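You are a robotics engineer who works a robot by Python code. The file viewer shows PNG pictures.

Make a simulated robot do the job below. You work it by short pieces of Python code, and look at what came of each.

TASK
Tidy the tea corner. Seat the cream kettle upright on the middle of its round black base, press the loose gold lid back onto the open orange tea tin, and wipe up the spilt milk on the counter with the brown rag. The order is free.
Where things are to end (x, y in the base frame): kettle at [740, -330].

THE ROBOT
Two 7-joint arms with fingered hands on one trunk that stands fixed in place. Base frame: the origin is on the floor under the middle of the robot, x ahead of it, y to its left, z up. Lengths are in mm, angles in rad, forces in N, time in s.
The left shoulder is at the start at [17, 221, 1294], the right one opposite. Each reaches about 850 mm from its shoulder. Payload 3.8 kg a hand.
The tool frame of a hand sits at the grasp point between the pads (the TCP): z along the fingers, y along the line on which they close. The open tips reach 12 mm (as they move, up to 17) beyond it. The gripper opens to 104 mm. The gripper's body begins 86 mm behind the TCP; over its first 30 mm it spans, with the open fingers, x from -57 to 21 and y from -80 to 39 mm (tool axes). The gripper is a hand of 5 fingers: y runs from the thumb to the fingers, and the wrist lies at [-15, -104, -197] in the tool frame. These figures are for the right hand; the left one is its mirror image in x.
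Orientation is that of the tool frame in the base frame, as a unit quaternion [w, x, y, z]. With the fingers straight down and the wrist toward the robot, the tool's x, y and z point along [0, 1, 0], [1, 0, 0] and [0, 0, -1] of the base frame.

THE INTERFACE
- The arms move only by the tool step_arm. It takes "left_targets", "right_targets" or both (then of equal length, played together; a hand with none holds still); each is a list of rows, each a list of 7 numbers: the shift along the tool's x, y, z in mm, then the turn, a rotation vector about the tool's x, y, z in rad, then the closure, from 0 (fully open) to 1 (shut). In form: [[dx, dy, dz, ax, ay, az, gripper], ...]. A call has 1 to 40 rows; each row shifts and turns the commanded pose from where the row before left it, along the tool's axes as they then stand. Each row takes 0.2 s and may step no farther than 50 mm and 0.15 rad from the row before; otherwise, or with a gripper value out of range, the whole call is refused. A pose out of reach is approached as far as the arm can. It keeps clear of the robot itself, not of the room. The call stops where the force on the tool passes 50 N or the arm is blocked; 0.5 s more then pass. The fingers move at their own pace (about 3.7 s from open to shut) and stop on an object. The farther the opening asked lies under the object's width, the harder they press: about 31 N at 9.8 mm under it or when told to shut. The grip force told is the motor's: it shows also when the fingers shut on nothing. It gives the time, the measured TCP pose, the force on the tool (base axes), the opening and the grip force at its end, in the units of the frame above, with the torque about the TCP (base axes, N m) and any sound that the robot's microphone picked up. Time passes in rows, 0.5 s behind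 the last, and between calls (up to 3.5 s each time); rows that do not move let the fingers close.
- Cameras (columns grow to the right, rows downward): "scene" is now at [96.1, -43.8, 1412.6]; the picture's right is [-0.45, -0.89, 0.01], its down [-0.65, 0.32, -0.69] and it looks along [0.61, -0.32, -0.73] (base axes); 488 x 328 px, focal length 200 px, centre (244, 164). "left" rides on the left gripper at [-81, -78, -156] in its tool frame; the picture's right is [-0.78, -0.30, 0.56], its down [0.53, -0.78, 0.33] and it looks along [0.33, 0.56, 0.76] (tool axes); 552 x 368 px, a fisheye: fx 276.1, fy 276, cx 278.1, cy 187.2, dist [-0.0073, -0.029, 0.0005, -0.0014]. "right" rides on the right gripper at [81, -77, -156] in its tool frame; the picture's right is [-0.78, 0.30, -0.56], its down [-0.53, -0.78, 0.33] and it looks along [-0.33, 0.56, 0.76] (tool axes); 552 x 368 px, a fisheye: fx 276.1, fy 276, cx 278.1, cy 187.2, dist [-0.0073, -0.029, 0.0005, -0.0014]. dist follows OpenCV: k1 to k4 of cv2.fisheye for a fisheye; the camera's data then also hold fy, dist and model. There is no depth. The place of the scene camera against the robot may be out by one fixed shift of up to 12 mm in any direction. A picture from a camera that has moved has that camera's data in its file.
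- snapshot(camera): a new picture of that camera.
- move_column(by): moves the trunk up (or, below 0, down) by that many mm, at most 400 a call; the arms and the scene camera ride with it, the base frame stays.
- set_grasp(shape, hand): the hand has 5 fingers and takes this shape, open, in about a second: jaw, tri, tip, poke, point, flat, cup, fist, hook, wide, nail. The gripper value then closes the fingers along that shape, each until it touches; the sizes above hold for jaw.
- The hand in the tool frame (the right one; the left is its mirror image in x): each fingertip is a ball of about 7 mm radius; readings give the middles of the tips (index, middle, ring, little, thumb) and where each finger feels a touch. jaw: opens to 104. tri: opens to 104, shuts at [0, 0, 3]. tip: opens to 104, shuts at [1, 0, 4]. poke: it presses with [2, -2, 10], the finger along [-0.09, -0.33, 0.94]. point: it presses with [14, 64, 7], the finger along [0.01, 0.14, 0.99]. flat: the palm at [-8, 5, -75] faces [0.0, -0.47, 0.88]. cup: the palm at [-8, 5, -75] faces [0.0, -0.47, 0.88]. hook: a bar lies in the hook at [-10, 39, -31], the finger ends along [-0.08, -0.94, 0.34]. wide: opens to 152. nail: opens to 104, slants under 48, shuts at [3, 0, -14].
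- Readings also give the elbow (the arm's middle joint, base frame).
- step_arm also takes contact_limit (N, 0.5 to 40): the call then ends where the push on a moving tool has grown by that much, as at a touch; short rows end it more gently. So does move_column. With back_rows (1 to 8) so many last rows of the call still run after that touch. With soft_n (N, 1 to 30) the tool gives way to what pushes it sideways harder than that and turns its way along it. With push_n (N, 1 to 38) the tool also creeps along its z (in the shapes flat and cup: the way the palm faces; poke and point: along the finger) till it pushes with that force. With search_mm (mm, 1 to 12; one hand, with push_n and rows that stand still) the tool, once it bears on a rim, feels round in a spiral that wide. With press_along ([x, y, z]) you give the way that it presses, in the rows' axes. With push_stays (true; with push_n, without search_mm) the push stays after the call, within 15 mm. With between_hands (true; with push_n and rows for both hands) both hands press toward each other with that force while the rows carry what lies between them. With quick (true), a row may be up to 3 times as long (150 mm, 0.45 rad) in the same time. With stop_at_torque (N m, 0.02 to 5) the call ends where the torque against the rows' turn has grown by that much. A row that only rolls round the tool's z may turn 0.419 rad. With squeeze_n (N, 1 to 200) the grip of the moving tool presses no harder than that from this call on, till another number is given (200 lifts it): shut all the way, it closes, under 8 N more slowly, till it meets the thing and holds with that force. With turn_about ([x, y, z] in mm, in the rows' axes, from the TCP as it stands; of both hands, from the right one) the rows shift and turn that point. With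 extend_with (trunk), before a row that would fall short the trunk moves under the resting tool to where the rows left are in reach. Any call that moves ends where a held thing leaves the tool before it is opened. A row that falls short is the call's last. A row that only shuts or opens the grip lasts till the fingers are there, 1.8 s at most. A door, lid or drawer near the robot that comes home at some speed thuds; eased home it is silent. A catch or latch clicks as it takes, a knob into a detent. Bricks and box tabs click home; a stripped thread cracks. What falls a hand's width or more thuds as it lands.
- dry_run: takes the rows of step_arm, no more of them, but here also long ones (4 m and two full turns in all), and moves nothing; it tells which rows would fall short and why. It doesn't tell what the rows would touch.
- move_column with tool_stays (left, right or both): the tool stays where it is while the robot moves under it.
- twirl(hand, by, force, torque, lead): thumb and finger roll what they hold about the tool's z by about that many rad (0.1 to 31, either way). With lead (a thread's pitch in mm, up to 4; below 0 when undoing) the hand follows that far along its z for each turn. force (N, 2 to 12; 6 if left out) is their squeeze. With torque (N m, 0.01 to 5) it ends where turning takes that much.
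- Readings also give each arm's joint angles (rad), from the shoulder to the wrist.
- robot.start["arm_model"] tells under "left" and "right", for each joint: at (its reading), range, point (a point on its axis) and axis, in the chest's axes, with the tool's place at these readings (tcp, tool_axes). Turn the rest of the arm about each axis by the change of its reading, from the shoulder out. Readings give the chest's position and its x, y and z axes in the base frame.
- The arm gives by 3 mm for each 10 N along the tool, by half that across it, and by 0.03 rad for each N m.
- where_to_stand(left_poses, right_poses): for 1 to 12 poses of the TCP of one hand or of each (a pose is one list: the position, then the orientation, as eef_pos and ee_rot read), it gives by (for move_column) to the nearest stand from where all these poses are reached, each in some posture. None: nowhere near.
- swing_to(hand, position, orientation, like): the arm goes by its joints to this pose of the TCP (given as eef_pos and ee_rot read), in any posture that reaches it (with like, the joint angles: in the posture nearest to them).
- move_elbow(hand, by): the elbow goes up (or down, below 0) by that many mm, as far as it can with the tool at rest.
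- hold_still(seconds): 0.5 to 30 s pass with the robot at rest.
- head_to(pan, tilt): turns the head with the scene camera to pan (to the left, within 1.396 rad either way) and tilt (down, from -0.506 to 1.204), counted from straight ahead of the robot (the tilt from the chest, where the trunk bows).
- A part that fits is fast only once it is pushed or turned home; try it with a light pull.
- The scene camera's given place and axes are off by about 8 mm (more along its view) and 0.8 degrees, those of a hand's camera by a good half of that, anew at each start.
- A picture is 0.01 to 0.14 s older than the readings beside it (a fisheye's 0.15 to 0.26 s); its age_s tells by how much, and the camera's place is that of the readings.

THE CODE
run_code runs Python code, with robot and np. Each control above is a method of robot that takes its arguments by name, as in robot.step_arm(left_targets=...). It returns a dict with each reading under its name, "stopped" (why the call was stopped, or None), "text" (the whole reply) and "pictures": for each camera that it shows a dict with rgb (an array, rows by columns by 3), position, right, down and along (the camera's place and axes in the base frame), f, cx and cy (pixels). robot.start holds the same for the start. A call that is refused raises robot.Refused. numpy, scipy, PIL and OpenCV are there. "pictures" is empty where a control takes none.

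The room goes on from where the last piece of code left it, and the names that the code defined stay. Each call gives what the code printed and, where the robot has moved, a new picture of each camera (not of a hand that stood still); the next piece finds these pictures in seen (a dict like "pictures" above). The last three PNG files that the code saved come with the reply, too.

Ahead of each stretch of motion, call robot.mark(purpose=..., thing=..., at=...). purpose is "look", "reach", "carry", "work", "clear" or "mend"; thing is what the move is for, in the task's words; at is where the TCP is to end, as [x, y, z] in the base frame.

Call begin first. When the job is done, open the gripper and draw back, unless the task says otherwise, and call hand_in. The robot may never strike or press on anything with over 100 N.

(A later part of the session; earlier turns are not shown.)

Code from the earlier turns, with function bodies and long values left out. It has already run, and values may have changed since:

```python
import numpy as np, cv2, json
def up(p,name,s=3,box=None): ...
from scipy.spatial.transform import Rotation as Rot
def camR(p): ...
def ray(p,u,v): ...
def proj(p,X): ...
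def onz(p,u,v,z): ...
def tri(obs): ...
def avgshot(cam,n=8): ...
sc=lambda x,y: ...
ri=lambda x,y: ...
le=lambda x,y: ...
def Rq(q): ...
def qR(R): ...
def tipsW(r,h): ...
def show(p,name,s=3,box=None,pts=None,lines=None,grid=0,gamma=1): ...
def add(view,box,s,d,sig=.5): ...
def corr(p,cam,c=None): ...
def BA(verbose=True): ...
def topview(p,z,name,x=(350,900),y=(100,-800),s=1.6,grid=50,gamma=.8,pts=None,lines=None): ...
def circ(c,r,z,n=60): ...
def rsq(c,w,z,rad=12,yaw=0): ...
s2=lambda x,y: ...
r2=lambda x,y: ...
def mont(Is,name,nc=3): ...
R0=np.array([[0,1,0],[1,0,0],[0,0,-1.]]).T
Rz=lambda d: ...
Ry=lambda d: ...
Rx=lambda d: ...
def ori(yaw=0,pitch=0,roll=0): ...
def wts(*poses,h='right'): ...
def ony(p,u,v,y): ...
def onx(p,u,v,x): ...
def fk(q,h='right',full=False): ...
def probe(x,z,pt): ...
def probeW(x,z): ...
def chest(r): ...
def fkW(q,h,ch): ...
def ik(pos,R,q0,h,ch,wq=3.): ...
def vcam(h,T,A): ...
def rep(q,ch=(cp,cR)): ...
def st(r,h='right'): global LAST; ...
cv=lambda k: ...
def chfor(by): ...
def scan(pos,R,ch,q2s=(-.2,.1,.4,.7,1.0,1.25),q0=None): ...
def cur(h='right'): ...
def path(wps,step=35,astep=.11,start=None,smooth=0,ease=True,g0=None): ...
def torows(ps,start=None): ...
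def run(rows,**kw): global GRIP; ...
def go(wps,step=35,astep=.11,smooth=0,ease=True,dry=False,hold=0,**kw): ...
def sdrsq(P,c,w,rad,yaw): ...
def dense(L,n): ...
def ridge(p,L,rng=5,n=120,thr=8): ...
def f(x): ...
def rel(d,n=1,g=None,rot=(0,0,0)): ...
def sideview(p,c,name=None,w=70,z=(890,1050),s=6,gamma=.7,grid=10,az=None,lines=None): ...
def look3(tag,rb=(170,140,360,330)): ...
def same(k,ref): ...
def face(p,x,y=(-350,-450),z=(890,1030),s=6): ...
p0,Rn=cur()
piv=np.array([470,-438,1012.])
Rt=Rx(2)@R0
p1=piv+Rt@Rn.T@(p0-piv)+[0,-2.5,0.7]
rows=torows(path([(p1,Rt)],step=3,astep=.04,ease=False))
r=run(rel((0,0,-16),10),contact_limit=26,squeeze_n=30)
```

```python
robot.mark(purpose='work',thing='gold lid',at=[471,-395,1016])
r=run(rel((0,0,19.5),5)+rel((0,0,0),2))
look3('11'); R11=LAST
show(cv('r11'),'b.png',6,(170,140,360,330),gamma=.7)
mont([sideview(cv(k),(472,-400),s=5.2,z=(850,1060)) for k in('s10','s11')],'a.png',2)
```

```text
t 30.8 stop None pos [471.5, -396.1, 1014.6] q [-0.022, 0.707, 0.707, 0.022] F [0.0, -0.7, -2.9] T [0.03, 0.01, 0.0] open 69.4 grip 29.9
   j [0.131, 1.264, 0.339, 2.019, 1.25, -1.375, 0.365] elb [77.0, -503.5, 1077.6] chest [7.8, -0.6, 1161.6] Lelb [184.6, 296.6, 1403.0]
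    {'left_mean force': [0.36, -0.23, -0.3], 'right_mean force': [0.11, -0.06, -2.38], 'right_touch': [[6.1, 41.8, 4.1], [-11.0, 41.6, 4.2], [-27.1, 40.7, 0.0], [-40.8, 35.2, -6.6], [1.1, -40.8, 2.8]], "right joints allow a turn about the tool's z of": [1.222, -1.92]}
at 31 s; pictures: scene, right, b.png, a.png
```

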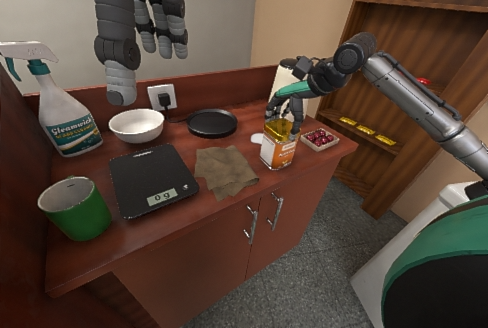

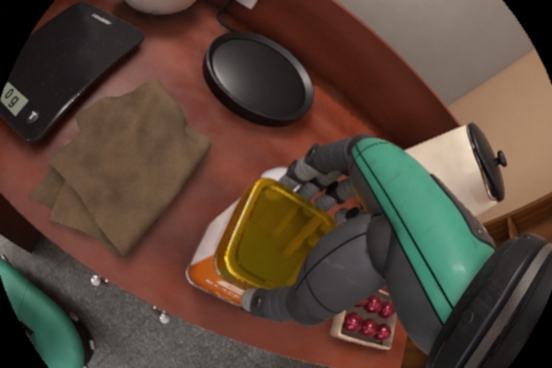

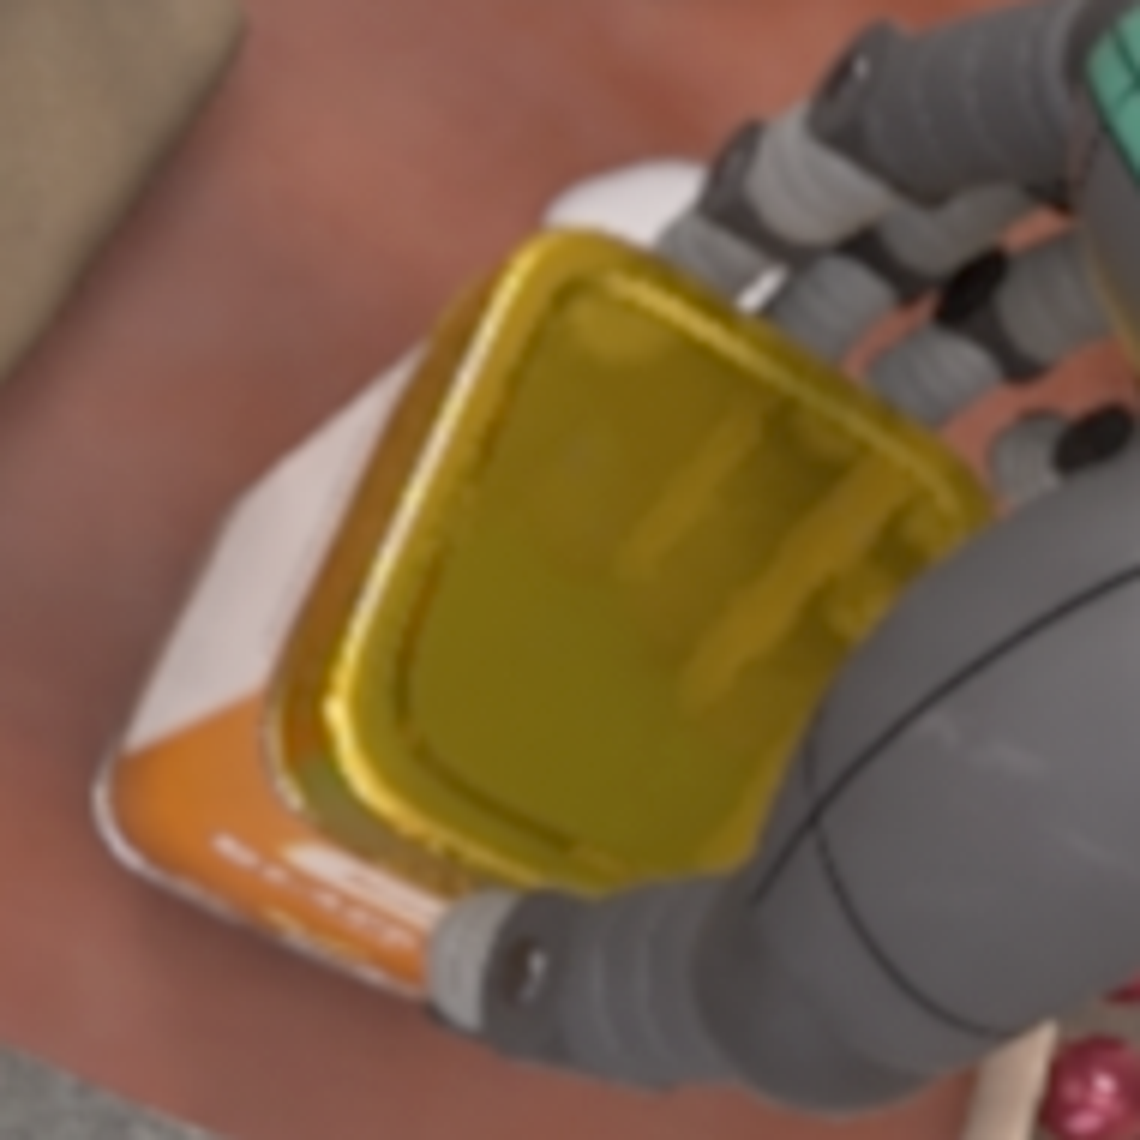

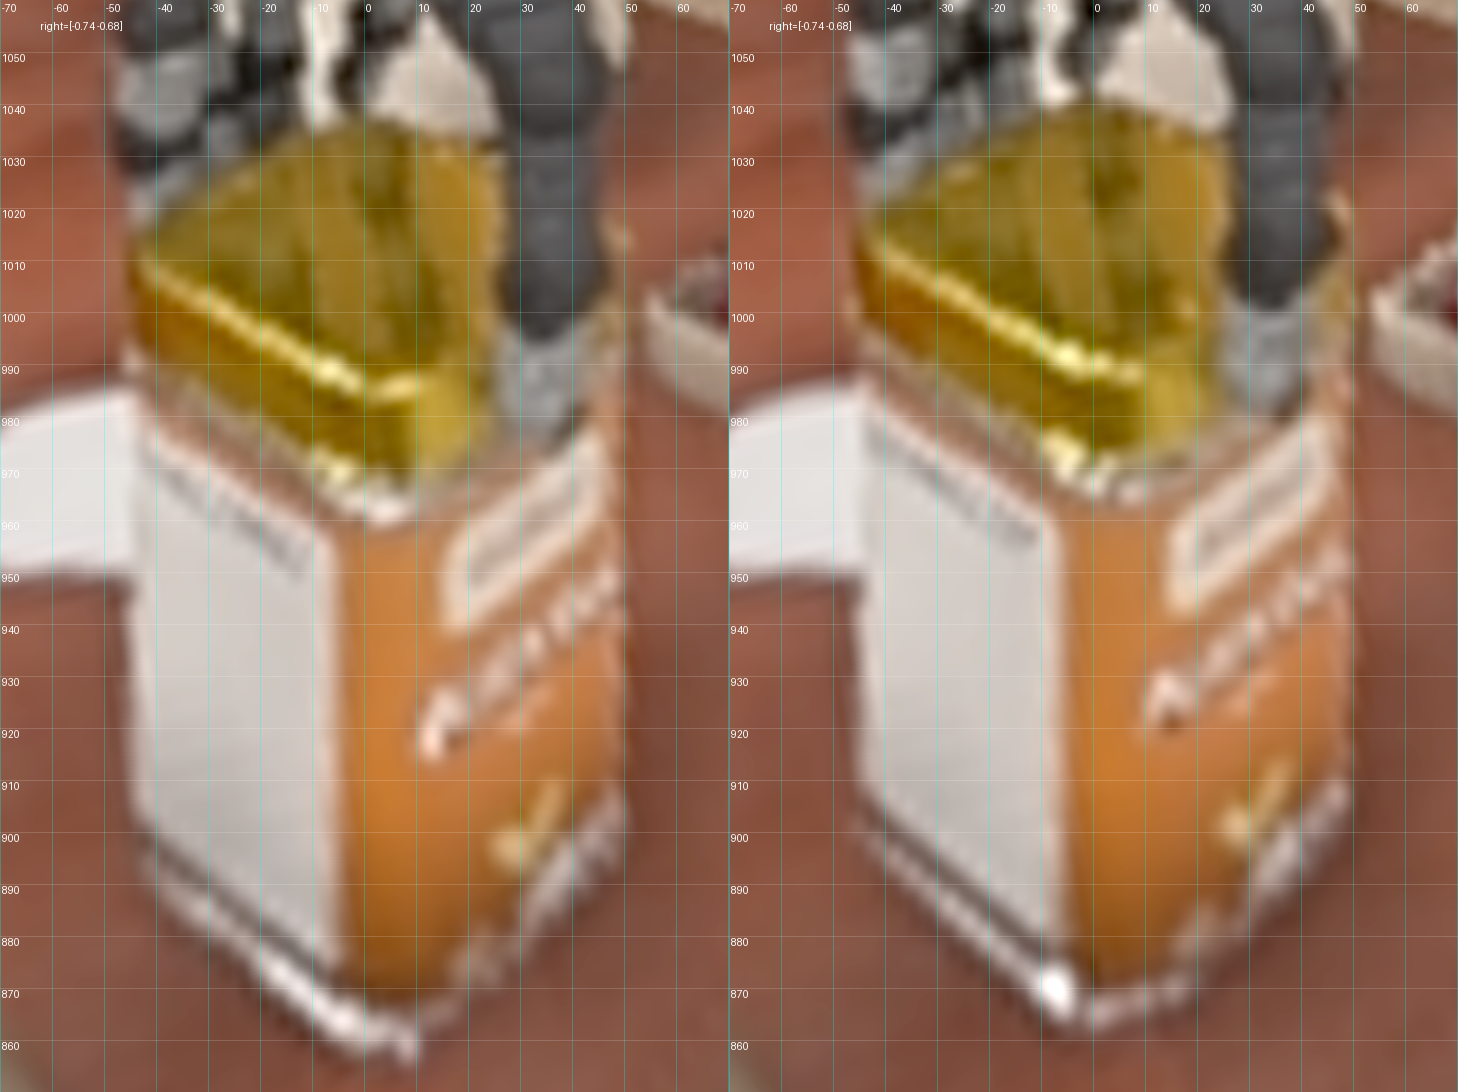

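```python
r=run(rel((0,0,-5.5),3))
robot.mark(purpose='clear',thing='gold lid',at=[471,-396,1040])
r=run(rel((0,0,0),2,g=0.0)); print(r['right_fingertips'])
assert r['right_opening']>95
robot.mark(purpose='reach',thing='brown rag',at=[520,-245,913])
w=[((472,-394,1052),R0),((500,-280,1045),R0),((520,-245,985),R0),((520,-245,940),R0)]
go(w,smooth=14,dry=True)
r=go(w,smooth=14)
look3('12'); R12=LAST
show(cv('r12'),'a.png',3,(0,0,450,368),gamma=.7)
show(cv('s12'),'b.png',8,(170,90,340,210),gamma=.7)
mont([topview(cv(k),904,None,x=(380,680),y=(-130,-520),s=1.9) for k in('r5','l2','l12','s12')],'c.png',2)
```

```text
t 31.6 stop None pos [471.1, -394.8, 1011.0] q [-0.022, 0.707, 0.707, 0.022] F [0.1, -1.3, 1.7] T [-0.01, 0.13, 0.04] open 69.4 grip 29.6
   j [0.127, 1.26, 0.333, 2.021, 1.243, -1.368, 0.365] elb [78.4, -503.5, 1077.9] chest [7.5, -0.5, 1161.7] Lelb [184.9, 299.5, 1407.6]
    {'right_touch': [[6.4, 41.8, 4.2], [-10.9, 42.1, 3.6], [-27.7, 41.0, -0.4], [-41.2, 36.2, -7.9], [1.3, -40.6, 2.5]], "right joints allow a turn about the tool's z of": [1.222, -1.92]}
t 33.2 stop None pos [472.0, -395.5, 1009.2] q [-0.021, 0.707, 0.707, 0.022] F [0.1, -0.1, -0.6] T [-0.03, 0.0, 0.02] open 103.1 grip 0.1
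   j [0.124, 1.255, 0.335, 2.023, 1.237, -1.367, 0.365] elb [76.9, -504.0, 1075.3] chest [7.7, -0.5, 1161.6] Lelb [184.9, 299.5, 1407.6]
    {'left_mean force': [-0.13, -0.02, 0.03], 'right_mean force': [0.43, -0.17, 0.61], "right joints allow a turn about the tool's z of": [1.222, -1.92]}
[[5.5, 56.4, 3.9], [-11.4, 58.9, 3.8], [-27.4, 60.4, 0.6], [-43.0, 57.5, -19.1], [0.3, -60.0, 2.1]]
10 every row is in reach
right fingertips at the last pose, as now bent (base frame): [[575.0, -239.0, 937.0], [578.0, -256.0, 937.0], [579.0, -272.0, 941.0], [576.0, -288.0, 960.0], [459.0, -245.0, 939.0]]
t 35.6 stop None pos [518.7, -244.4, 939.4] q [-0.001, 0.707, 0.707, 0.0] F [1.2, -0.3, -0.3] T [0.02, -0.02, -0.03] open 103.1 grip 0.1
   j [-0.531, 2.258, 0.426, 2.066, 1.189, -0.679, 1.265] elb [185.3, -438.8, 1293.2] chest [7.6, -0.5, 1162.1] Lelb [183.5, 298.6, 1405.8]
    {"right joints allow a turn about the tool's z of": [1.745, -0.349]}
at 36 s; pictures: scene, right, a.png, b.png, c.png
```

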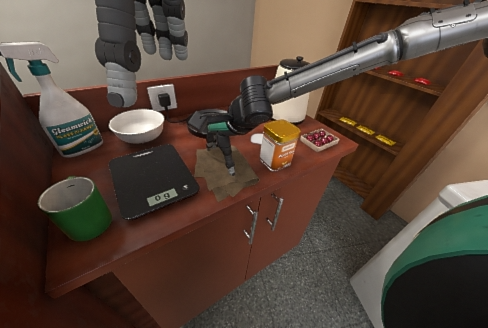

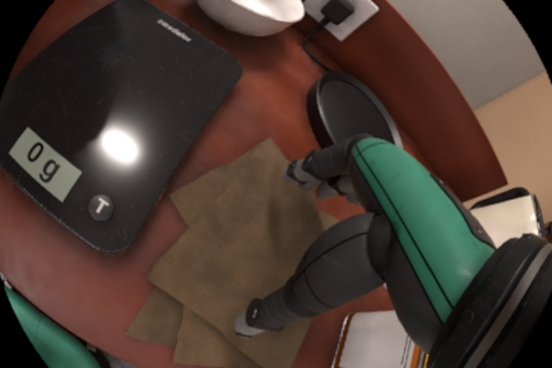

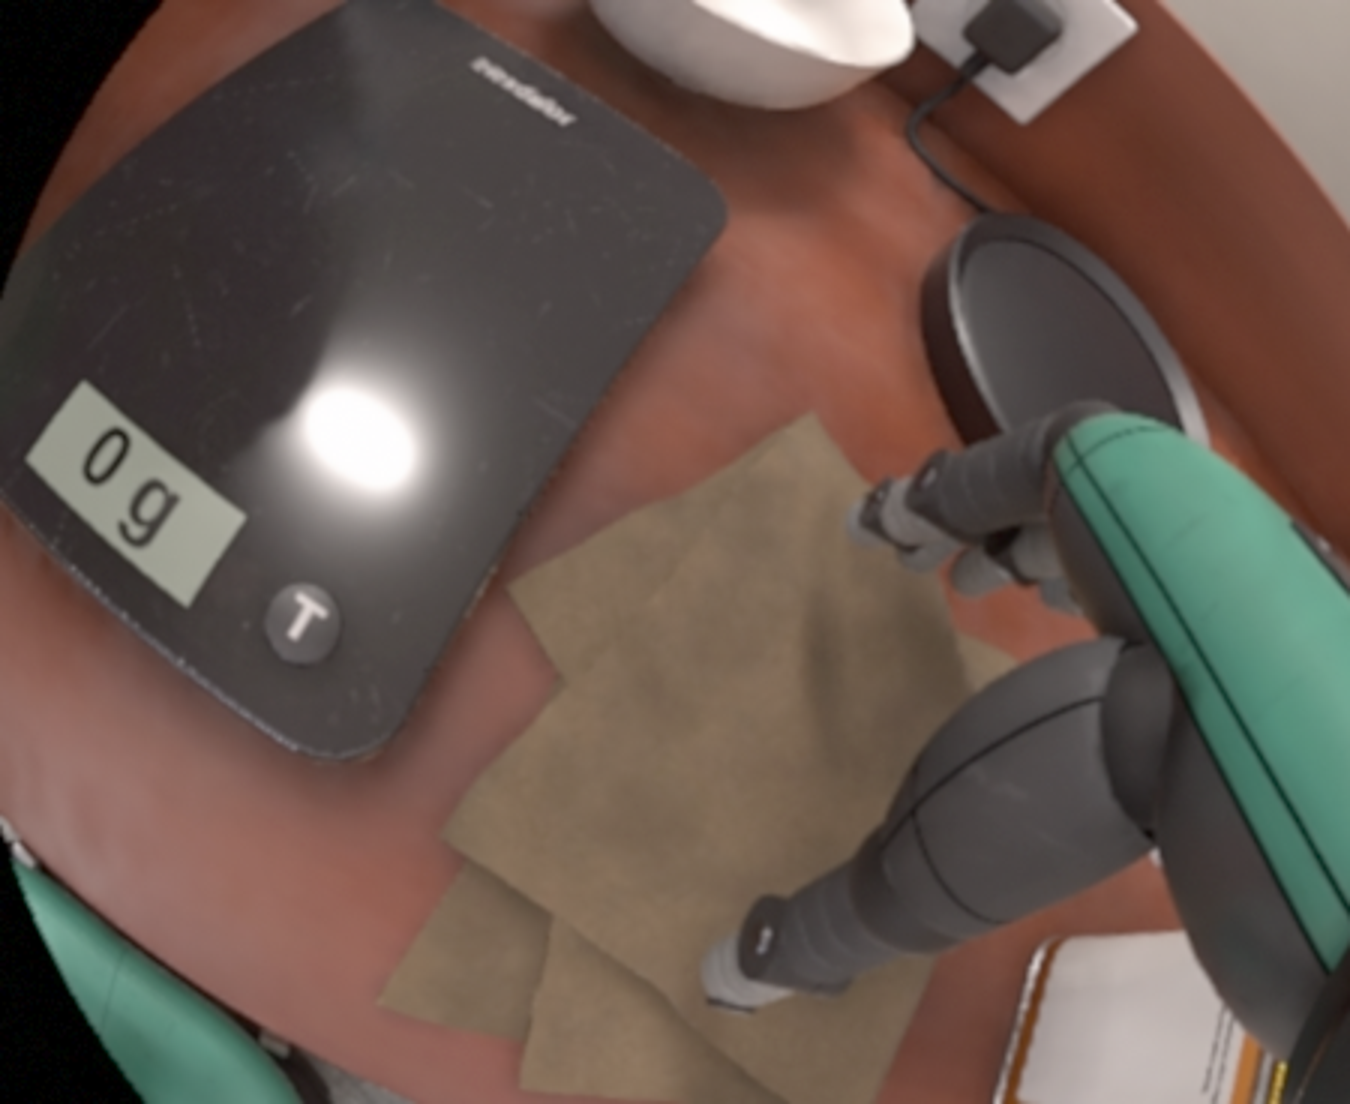

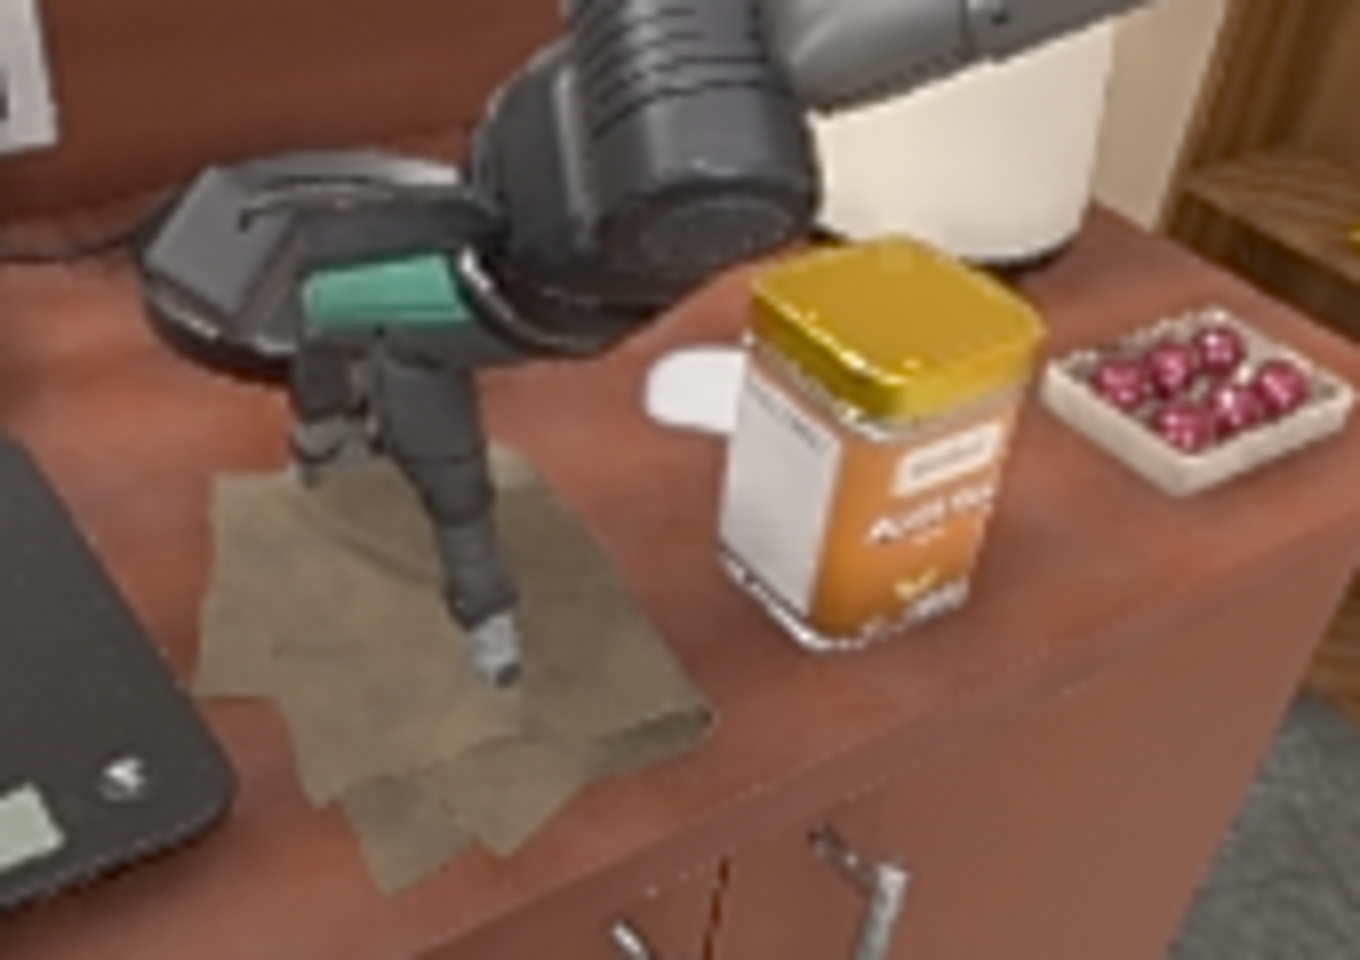

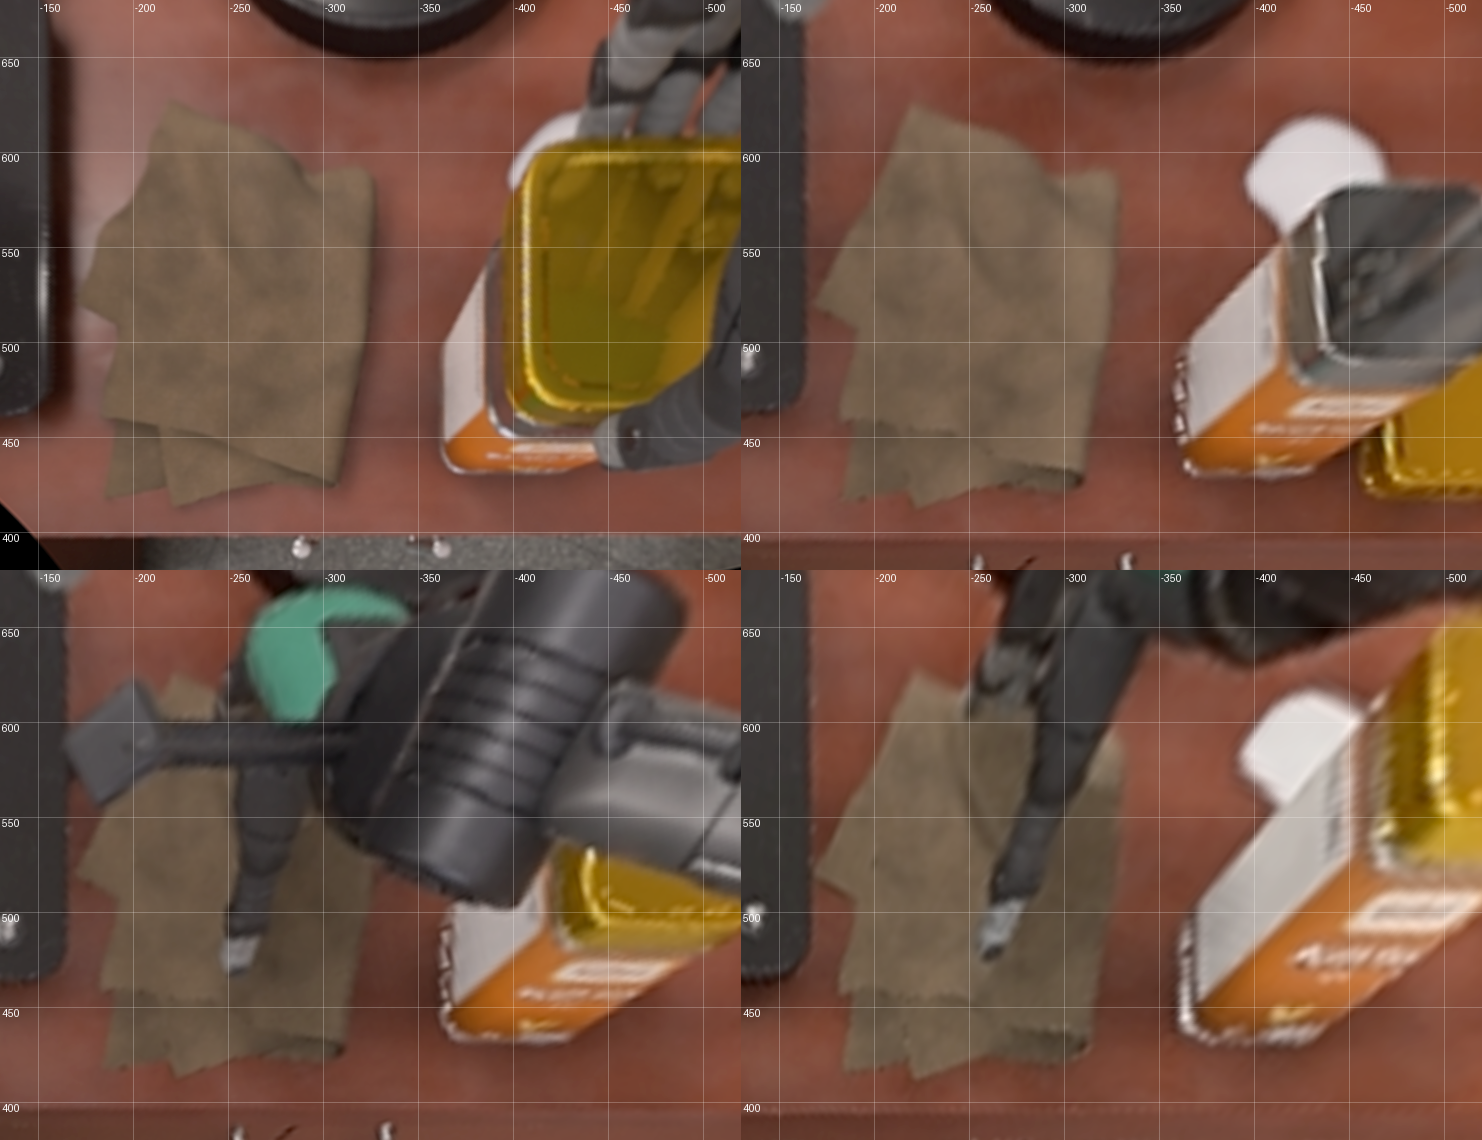

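```python
r=run(rel((1,-2,-12),2)+rel((0,0,-20),6),contact_limit=3)
print(r['right_fingertips'])
if r['stopped'] and r['right_eef_pos'][2]<926:
    robot.mark(purpose='work',thing='brown rag',at=[520,-246,914])
    r=run(rel((0,0,0),1,g=0.)+[[0,0,0,0,0,0,g] for g in (.35,.7,1.,1.)],push_n=4,squeeze_n=25); print(r['right_fingertips'])
look3('13'); R13=LAST
show(cv('r13'),'a.png',3,(0,0,450,368),gamma=.7)
show(cv('s13'),'b.png',8,(170,90,340,210),gamma=.7)
```

```text
t 38.0 stop stopped in row 8 (right hand): the force on the tool changed by as much as was asked; the commanded pose now lies on the row's line, as far along as the tool got pos [521.3, -245.6, 911.8] q [0.0, 0.707, 0.707, 0.0] F [0.3, -0.6, 0.8] T [-0.01, -0.05, 0.0] open 96.5 grip 0.0
   j [-0.613, 2.258, 0.431, 2.051, 1.08, -0.653, 1.344] elb [200.0, -438.9, 1283.3] chest [7.8, -0.5, 1162.1] Lelb [184.8, 298.9, 1408.1]
    {"right joints allow a turn about the tool's z of": [1.745, -0.349], 'stopped in row 8 (right hand)': "the force on the tool changed by as much as was asked; the commanded pose now lies on the row's line, as far along as the tool got"}
[[5.5, 56.4, 3.9], [-11.4, 58.9, 3.8], [-27.4, 60.4, 0.6], [-43.0, 57.5, -19.1], [0.2, -58.9, 0.0]]
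t 41.1 stop None pos [522.9, -246.7, 912.8] q [0.002, 0.707, 0.707, 0.002] F [-0.4, -0.2, 4.9] T [0.04, -0.02, 0.01] open 16.5 grip 25.4
   j [-0.614, 2.257, 0.431, 2.049, 1.075, -0.651, 1.346] elb [200.0, -438.9, 1283.3] chest [7.2, 1.7, 1163.1] Lelb [184.8, 298.9, 1408.1]
    {'left_mean force': [-0.09, -0.03, 0.01], 'right_mean force': [-0.12, -0.28, 4.1], "right joints allow a turn about the tool's z of": [1.745, -0.349]}
[[5.1, 15.5, 3.5], [-10.4, 16.5, 2.8], [-28.1, 12.9, 1.0], [-42.3, 13.7, -11.7], [2.8, -4.7, -1.6]]
at 42 s; pictures: scene, right, a.png, b.png
```

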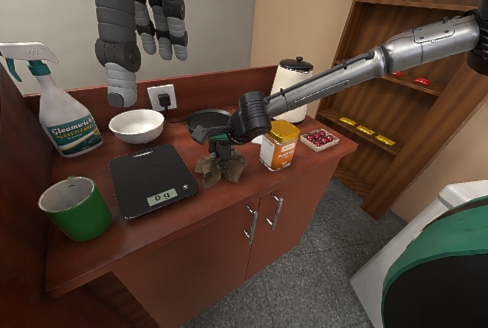

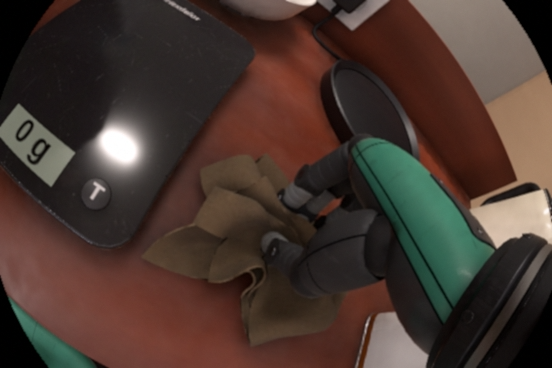

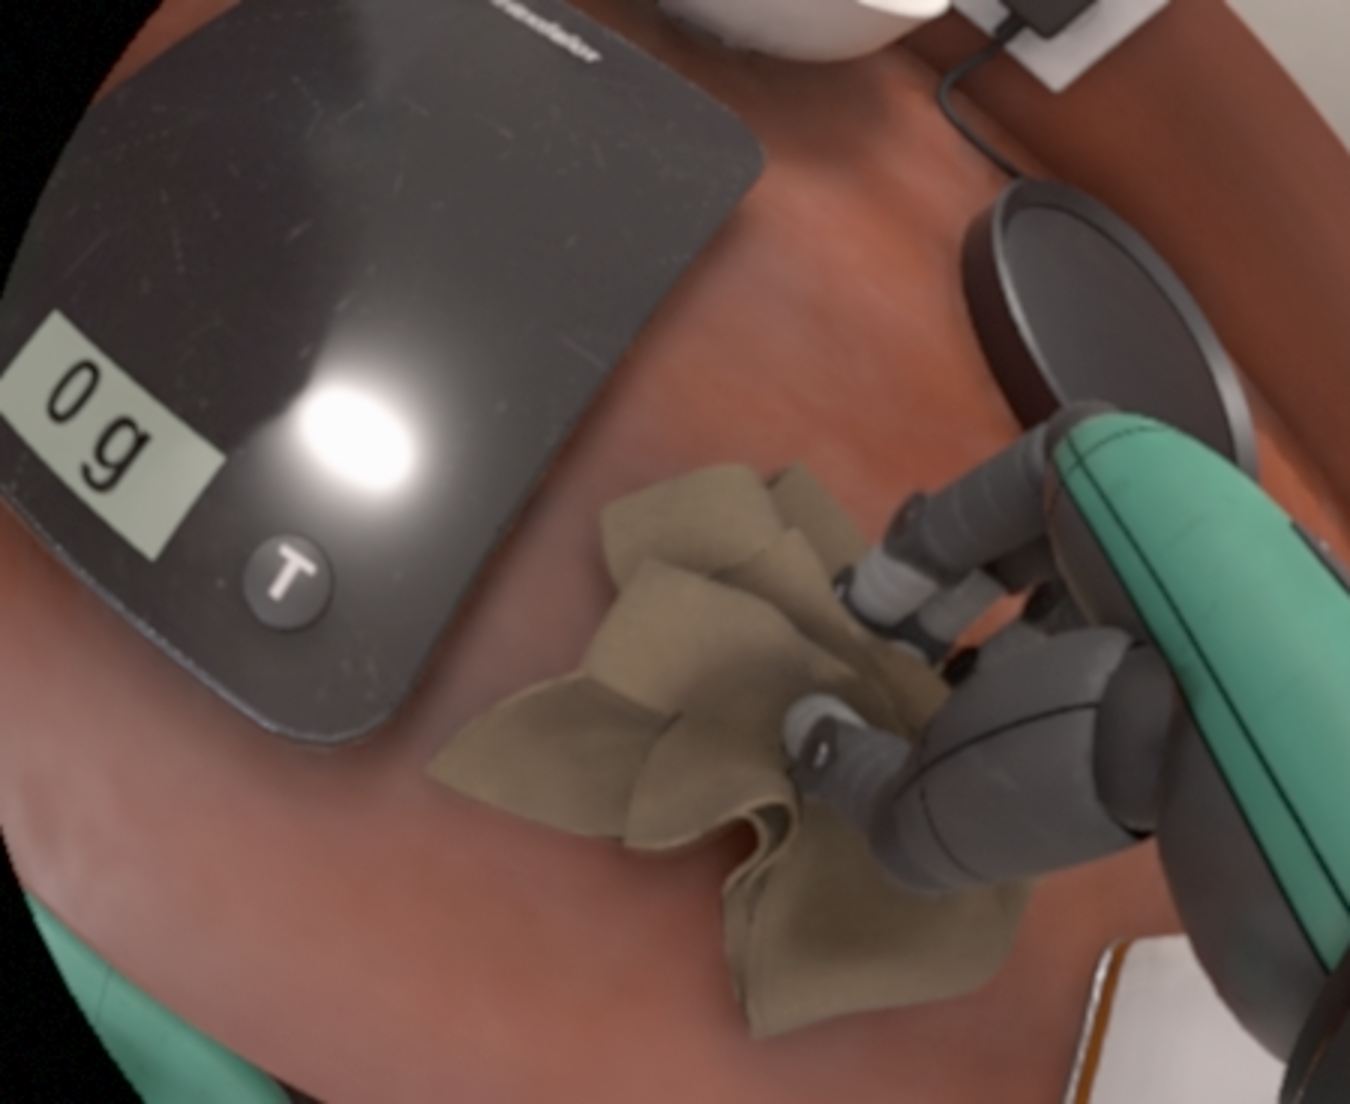

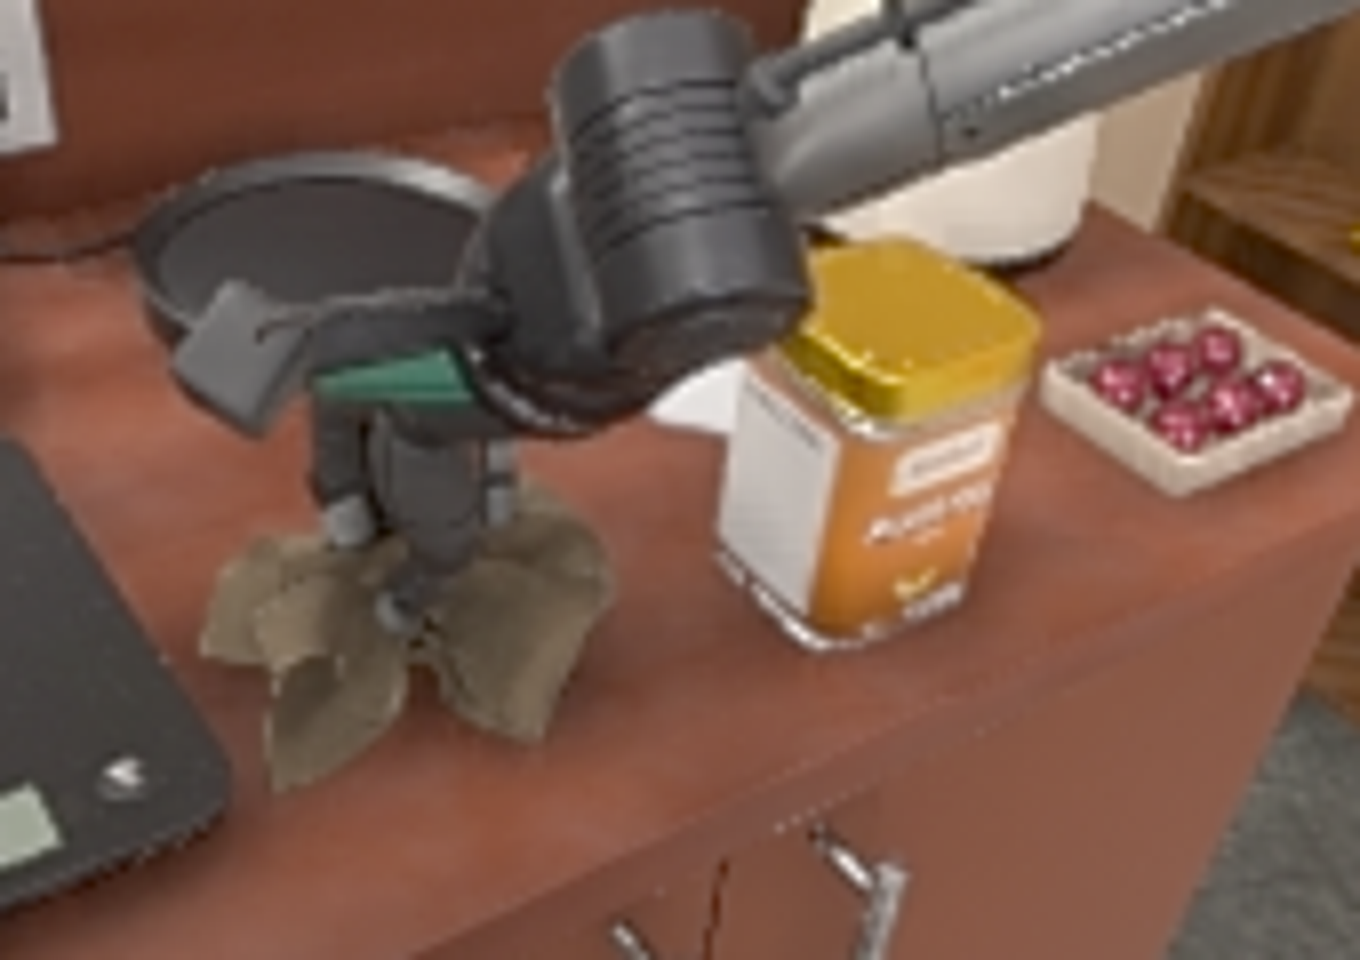

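```python
mont([sideview(cv('s1'),(280,-397),az=-90,w=160,z=(1170,1450),s=2.4,grid=20),sideview(cv('l1'),(280,-397),az=-90,w=160,z=(1170,1450),s=2.4,grid=20)],'a.png',2)
topview(cv('l0'),901,'b.png',x=(420,720),y=(-300,-640),s=3,grid=20)
RW=ori(0,-15); z=913
wp=[((570,-272,z),ori(0,-9)),((588,-325,z),RW),((597,-400,z),RW),((597,-462,z),RW),((566,-462,z),RW),((566,-392,z),RW),((582,-385,z),RW),((582,-465,z),RW)]
go(wp,step=16,smooth=8,dry=True)
```

```text
30 every row is in reach
right fingertips at the last pose, as now bent (base frame): [[592.0, -458.0, 902.0], [593.0, -475.0, 904.0], [589.0, -492.0, 907.0], [592.0, -508.0, 920.0], [575.0, -462.0, 912.0]]
at 42 s; pictures: scene, a.png, b.png
```

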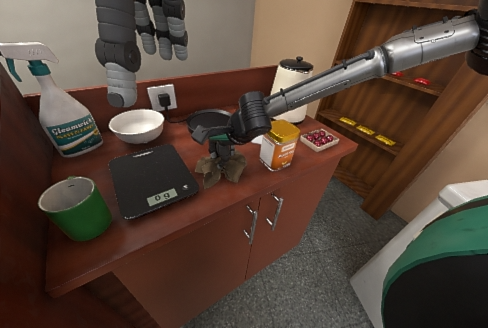

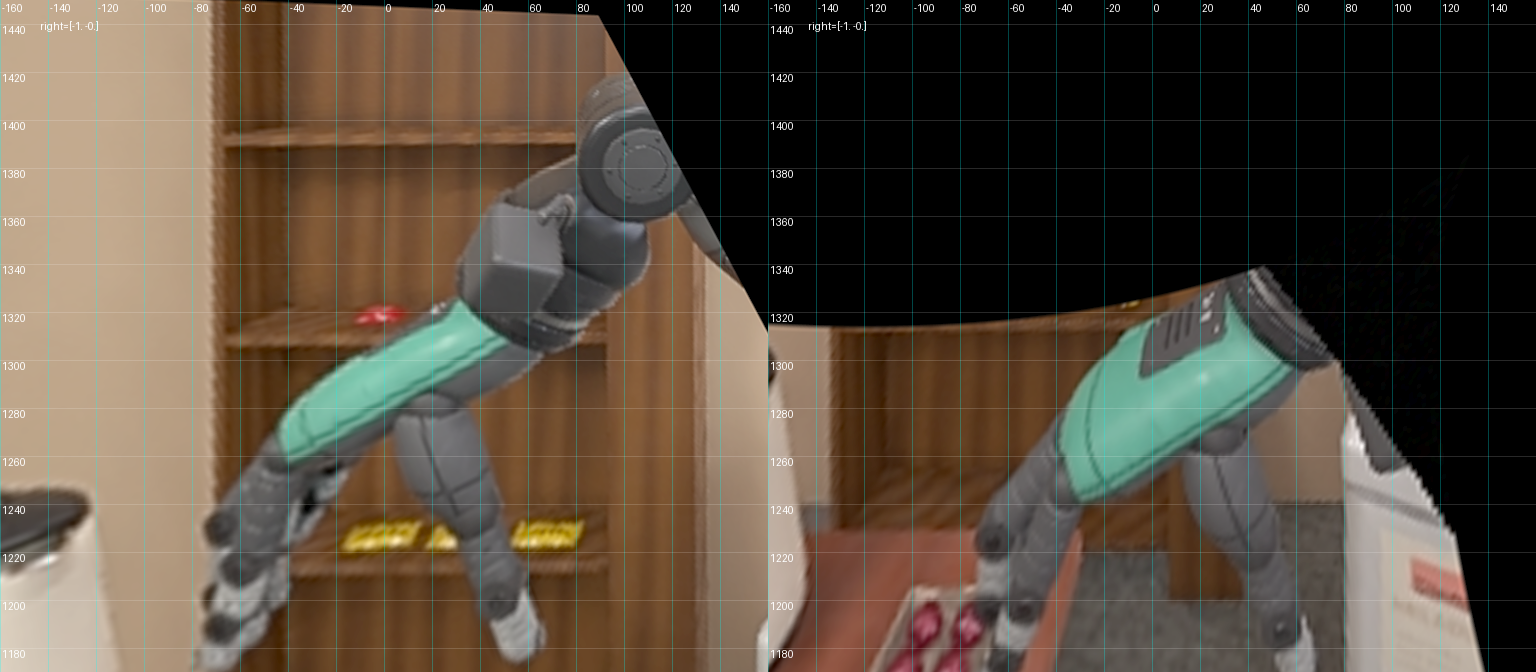

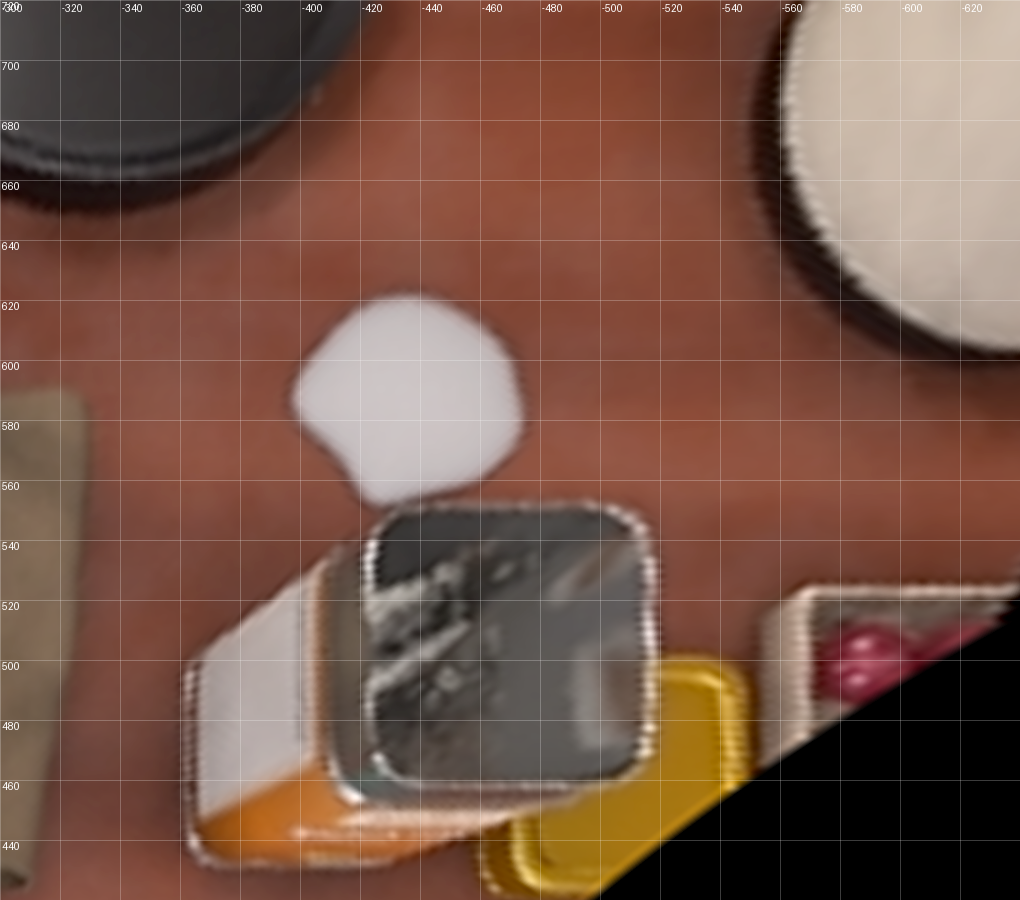

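```python
RW=ori(0,-12); z=916
robot.mark(purpose='work',thing='spilt milk, with the brown rag',at=[580,-475,916])
wp=[((570,-270,z-1),ori(0,-8)),((588,-325,z),RW),((596,-400,z),RW),((596,-464,z),RW),((563,-464,z),RW),((563,-390,z),RW),((580,-382,z),RW),((580,-478,z),RW)]
r=go(wp,step=14,smooth=7,push_n=5); print(r['right_fingertips'])
look3('14'); R14=LAST
MILK=circ((587,-436),37,900)
show(cv('r14'),'a.png',3,(0,0,450,368),gamma=.7,lines=[MILK])
show(cv('s14'),'b.png',8,(190,70,360,190),gamma=.7,lines=[MILK])
show(cv('l14'),'c.png',7,(260,0,450,170),gamma=.7,lines=[MILK])
```

```text
t 50.0 stop None pos [577.6, -476.1, 918.1] q [-0.077, 0.703, 0.704, -0.073] F [0.1, 2.6, 6.1] T [0.09, 0.01, 0.0] open 3.9 grip 25.0
   j [-0.929, 2.103, 0.679, 1.21, 1.993, -0.834, -0.014] elb [202.1, -464.4, 1219.7] chest [7.2, 1.2, 1161.7] Lelb [184.8, 298.9, 1408.1]
    {"right joints allow a turn about the tool's z of": [1.571, -0.524]}
[[11.2, 10.7, 4.8], [-10.7, 10.9, 2.8], [-26.4, 4.6, 0.1], [-42.7, 6.0, -11.3], [5.9, -6.3, 2.8]]
at 50 s; pictures: scene, right, a.png, b.png, c.png
```

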